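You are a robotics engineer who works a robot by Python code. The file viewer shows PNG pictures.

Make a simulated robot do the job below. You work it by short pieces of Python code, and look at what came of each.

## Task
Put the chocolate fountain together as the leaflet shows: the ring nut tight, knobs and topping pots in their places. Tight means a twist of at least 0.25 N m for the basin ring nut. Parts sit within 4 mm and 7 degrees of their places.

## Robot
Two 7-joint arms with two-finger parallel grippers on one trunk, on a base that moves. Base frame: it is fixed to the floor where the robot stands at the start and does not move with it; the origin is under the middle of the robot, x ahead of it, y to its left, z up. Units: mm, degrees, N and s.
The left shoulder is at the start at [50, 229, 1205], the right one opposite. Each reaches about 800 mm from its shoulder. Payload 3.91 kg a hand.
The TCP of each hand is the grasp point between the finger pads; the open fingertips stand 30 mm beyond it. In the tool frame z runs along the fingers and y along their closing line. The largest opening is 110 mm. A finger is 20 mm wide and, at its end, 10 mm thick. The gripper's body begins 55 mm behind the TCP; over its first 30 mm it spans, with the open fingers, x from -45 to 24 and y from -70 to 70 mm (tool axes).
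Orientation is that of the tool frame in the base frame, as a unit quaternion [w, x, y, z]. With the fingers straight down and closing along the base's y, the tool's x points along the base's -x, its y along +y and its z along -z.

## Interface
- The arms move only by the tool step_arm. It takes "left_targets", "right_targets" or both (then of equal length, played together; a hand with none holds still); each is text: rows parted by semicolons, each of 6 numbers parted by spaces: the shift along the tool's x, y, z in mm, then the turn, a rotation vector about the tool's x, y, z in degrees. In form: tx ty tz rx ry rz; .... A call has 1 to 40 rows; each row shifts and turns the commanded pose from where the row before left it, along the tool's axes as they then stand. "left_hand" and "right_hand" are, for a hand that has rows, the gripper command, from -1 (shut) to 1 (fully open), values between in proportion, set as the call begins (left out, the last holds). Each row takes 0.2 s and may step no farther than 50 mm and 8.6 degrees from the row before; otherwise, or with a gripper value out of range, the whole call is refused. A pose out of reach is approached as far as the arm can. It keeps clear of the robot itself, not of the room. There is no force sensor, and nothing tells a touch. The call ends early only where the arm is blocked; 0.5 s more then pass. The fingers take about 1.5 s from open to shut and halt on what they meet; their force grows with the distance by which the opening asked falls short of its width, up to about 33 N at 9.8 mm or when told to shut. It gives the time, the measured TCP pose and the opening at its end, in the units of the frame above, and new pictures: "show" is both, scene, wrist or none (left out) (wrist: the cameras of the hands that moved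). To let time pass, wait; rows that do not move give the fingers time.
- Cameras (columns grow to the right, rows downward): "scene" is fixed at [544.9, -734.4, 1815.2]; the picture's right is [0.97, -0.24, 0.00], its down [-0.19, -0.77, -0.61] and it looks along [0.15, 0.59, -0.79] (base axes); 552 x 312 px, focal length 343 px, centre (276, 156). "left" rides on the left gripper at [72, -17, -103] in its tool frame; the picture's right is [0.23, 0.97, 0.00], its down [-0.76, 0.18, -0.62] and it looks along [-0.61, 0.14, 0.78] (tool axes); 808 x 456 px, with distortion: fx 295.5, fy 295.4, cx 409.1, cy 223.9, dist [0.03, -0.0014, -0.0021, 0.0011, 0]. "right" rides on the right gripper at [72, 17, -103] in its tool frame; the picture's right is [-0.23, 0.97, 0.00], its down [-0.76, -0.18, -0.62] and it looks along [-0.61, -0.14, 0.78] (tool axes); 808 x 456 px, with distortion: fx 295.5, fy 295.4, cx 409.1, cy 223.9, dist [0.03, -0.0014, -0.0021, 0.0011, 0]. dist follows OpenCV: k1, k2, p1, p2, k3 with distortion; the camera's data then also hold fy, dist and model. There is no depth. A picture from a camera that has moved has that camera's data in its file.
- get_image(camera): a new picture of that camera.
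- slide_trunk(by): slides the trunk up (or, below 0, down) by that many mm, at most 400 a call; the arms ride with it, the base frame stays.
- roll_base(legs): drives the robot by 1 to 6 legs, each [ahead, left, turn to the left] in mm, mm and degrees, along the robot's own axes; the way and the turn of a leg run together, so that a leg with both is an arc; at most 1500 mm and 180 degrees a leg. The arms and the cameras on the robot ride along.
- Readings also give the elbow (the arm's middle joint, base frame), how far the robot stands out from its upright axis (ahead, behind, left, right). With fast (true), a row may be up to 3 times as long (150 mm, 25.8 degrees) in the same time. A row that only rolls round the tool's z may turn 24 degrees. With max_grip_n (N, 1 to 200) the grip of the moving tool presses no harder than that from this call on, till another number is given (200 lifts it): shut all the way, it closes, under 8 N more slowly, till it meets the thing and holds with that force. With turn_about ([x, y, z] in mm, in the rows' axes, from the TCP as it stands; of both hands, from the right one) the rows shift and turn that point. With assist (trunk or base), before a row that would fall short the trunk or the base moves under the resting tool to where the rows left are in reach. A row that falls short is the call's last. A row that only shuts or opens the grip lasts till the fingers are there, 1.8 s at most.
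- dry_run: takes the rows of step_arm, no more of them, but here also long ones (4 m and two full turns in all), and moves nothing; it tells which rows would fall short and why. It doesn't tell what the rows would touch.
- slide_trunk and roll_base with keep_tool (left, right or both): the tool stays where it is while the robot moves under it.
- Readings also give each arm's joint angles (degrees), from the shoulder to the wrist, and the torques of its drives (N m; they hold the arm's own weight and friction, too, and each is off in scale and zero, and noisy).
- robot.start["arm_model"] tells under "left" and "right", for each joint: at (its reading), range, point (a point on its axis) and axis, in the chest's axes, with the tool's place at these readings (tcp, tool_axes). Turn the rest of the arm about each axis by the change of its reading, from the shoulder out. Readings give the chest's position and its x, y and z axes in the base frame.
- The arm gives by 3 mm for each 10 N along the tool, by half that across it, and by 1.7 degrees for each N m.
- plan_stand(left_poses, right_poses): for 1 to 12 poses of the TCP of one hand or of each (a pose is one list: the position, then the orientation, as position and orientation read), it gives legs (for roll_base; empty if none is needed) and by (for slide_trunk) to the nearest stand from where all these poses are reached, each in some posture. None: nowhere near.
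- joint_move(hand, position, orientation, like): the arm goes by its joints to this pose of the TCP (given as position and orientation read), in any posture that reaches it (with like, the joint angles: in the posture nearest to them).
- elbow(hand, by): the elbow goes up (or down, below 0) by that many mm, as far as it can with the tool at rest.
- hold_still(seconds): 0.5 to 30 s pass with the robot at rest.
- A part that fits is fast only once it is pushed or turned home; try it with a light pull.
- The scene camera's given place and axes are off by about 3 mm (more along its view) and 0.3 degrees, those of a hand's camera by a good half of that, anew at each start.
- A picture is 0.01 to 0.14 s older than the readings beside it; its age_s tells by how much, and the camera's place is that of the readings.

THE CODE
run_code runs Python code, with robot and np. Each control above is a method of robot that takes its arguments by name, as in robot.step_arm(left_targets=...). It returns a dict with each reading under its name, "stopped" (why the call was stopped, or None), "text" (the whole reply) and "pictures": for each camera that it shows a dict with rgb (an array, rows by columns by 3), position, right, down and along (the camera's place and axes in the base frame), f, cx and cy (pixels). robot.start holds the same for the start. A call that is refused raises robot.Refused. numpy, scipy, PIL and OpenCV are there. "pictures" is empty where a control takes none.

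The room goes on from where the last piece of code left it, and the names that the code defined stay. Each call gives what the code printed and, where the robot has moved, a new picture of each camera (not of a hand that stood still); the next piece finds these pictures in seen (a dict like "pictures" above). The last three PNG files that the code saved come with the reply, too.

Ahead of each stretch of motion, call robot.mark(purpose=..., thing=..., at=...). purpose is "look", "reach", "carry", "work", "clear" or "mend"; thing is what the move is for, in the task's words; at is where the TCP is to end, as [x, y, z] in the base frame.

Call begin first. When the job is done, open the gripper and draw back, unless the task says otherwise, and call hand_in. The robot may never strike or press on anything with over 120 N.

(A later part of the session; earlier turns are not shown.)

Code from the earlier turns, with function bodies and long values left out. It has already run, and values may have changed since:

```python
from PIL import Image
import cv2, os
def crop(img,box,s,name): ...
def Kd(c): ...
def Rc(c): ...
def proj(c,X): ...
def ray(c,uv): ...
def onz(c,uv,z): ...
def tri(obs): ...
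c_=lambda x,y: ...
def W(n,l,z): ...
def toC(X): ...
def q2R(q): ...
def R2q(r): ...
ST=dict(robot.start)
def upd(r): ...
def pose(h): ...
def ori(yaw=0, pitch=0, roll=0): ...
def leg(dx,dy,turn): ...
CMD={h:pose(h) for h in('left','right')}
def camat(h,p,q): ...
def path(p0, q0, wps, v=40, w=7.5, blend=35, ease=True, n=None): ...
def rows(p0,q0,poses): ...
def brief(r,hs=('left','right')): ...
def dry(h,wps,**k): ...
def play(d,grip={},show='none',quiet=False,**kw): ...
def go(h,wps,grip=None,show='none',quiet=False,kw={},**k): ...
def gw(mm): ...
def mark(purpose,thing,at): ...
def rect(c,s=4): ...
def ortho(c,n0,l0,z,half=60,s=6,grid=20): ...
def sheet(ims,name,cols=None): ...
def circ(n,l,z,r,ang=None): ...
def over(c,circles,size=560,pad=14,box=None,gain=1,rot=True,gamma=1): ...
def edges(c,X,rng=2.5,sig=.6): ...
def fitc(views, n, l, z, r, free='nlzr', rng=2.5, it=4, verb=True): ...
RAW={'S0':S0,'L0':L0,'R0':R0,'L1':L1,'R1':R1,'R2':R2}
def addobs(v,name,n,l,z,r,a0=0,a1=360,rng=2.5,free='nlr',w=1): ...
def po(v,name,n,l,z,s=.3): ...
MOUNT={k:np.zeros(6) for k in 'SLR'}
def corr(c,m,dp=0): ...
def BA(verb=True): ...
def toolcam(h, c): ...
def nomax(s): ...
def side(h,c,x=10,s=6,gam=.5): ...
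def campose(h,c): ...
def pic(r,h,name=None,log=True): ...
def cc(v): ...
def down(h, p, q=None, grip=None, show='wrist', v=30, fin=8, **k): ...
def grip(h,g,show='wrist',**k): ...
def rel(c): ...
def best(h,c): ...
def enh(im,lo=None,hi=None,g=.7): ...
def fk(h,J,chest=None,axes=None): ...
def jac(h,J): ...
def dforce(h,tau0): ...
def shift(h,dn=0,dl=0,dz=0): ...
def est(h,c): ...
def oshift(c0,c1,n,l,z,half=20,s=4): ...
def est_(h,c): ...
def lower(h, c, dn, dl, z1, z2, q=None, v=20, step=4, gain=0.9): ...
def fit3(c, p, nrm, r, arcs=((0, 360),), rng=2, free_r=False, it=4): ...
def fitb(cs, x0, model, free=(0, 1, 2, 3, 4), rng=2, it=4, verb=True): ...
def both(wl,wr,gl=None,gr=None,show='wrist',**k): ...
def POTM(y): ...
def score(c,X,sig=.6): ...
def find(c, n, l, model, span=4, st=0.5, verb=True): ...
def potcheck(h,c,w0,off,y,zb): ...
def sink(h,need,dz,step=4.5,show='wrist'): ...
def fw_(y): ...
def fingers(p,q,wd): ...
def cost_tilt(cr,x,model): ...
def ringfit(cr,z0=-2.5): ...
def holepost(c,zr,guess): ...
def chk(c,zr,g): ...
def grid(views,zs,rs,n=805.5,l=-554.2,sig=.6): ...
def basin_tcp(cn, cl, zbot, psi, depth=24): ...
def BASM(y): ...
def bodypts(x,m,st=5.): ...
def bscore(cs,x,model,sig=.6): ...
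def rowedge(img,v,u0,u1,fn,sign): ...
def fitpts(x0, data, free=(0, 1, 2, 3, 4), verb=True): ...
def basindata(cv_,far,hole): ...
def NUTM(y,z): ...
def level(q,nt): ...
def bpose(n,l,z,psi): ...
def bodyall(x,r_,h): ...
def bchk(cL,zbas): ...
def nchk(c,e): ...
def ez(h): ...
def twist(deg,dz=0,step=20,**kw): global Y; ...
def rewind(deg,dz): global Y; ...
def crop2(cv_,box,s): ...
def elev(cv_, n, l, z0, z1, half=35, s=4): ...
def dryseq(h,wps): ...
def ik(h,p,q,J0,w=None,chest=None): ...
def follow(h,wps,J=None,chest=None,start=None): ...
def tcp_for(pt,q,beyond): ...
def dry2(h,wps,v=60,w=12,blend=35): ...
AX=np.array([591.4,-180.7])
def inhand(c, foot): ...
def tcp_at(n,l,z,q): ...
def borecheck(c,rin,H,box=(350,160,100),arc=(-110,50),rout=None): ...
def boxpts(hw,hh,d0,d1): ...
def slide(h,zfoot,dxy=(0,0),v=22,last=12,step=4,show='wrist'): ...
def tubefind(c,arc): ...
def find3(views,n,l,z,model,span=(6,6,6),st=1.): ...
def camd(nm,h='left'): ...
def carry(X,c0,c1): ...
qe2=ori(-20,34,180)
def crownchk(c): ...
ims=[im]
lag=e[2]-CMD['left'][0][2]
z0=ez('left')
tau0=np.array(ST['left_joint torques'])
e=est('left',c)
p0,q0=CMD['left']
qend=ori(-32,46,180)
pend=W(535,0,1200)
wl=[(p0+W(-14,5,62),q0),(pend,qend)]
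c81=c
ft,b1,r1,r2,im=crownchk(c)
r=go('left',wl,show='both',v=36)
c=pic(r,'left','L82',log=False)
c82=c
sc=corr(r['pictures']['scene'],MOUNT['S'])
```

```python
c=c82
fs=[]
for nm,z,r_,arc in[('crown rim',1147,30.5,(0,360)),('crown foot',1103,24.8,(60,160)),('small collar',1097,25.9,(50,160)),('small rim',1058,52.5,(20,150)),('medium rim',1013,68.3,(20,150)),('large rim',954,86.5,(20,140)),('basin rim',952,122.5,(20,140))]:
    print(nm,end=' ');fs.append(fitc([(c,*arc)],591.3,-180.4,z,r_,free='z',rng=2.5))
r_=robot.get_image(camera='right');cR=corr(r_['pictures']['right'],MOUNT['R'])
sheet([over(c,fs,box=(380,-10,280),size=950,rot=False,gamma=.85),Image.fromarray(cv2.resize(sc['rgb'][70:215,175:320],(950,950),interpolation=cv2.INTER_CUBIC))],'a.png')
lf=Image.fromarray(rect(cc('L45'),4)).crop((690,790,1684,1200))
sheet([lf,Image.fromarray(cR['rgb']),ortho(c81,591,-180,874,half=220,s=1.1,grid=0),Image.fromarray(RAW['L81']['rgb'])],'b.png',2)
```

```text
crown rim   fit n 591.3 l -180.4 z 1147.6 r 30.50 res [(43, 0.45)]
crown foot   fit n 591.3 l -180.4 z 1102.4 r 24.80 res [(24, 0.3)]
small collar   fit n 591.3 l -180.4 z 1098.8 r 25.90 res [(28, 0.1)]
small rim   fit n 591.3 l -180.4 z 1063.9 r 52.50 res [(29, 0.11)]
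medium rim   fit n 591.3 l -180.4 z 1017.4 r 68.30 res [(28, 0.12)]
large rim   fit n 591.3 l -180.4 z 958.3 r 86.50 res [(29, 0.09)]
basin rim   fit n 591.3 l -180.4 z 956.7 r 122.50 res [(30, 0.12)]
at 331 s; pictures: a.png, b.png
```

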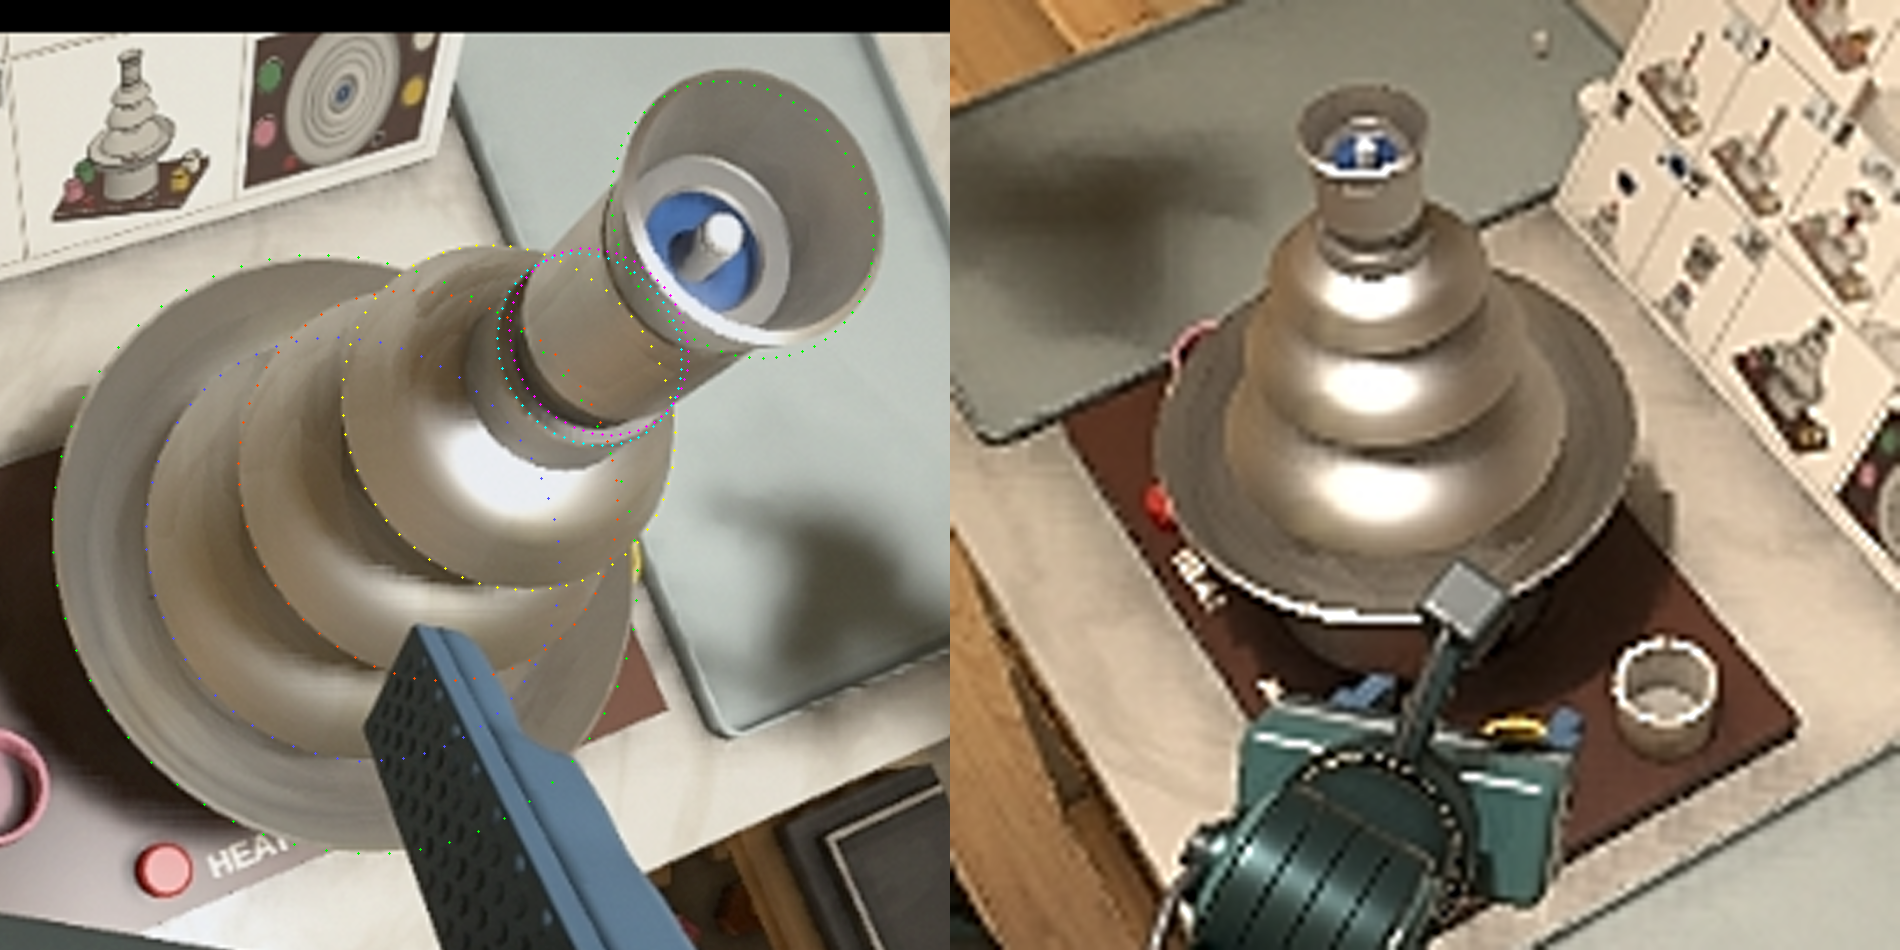

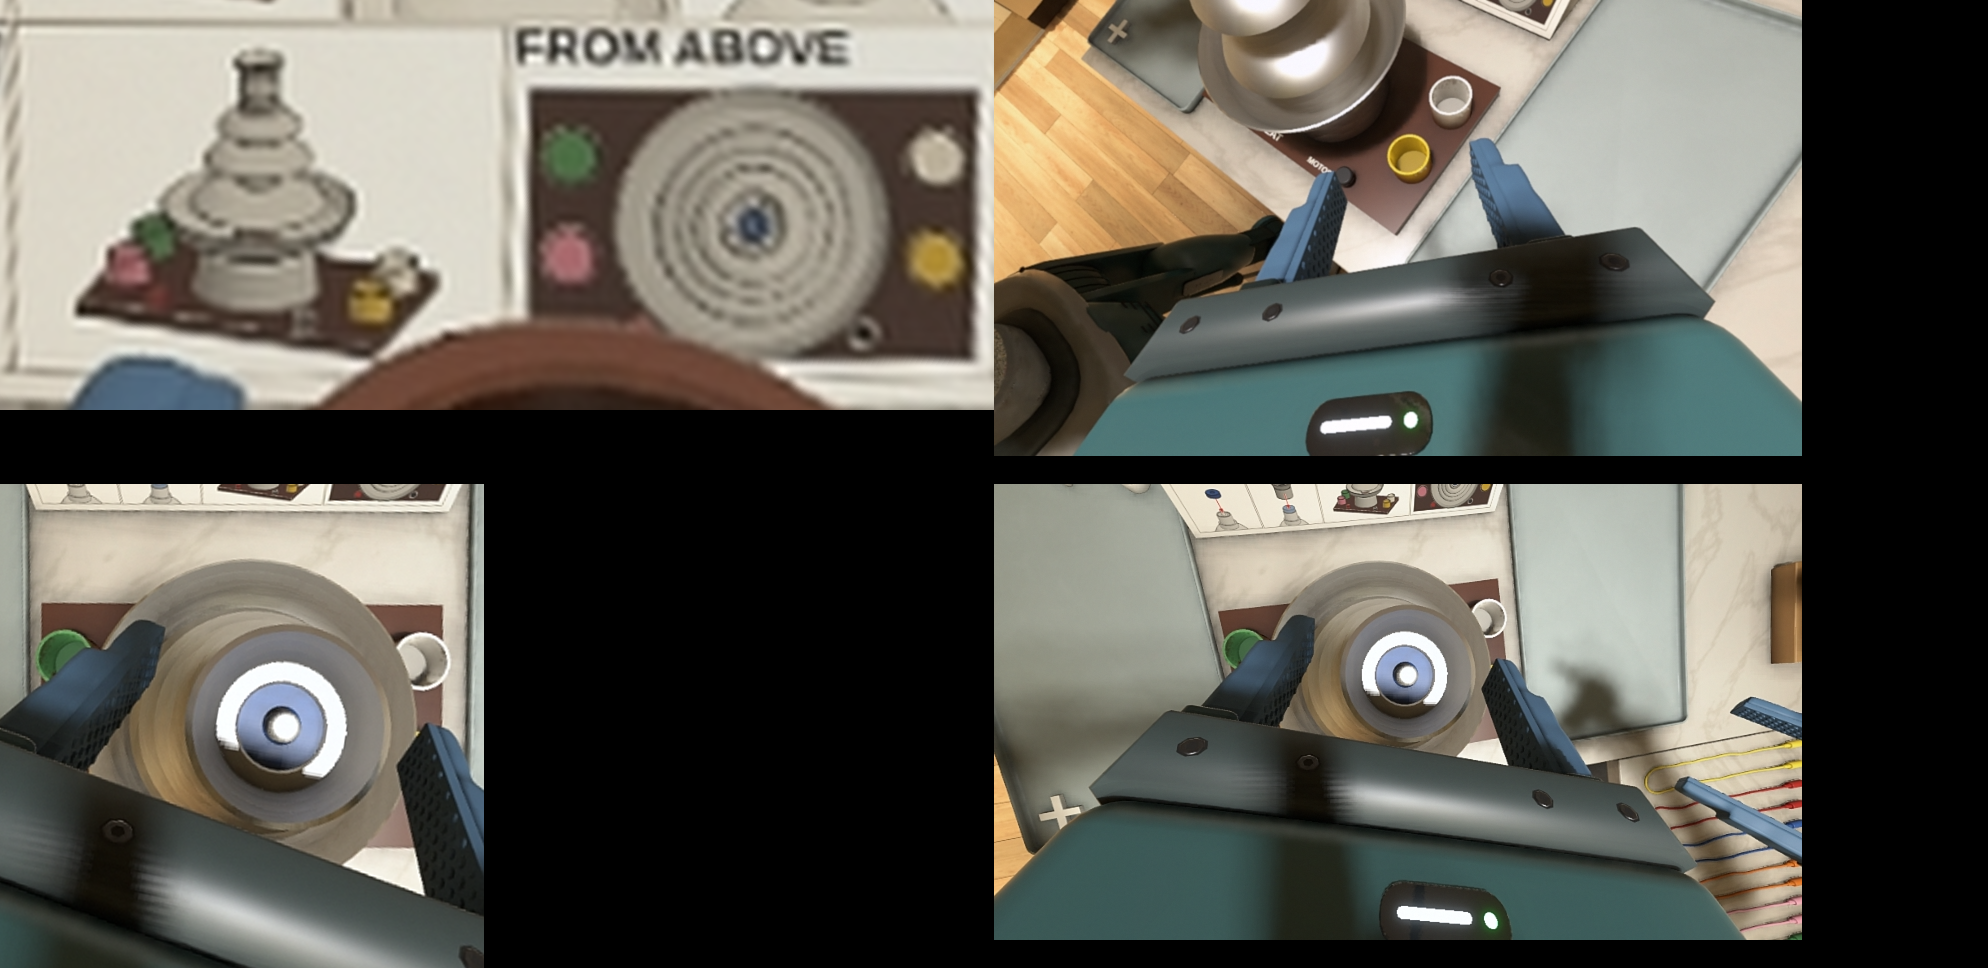

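Request:
hand_in()

```text
Handed in.
```

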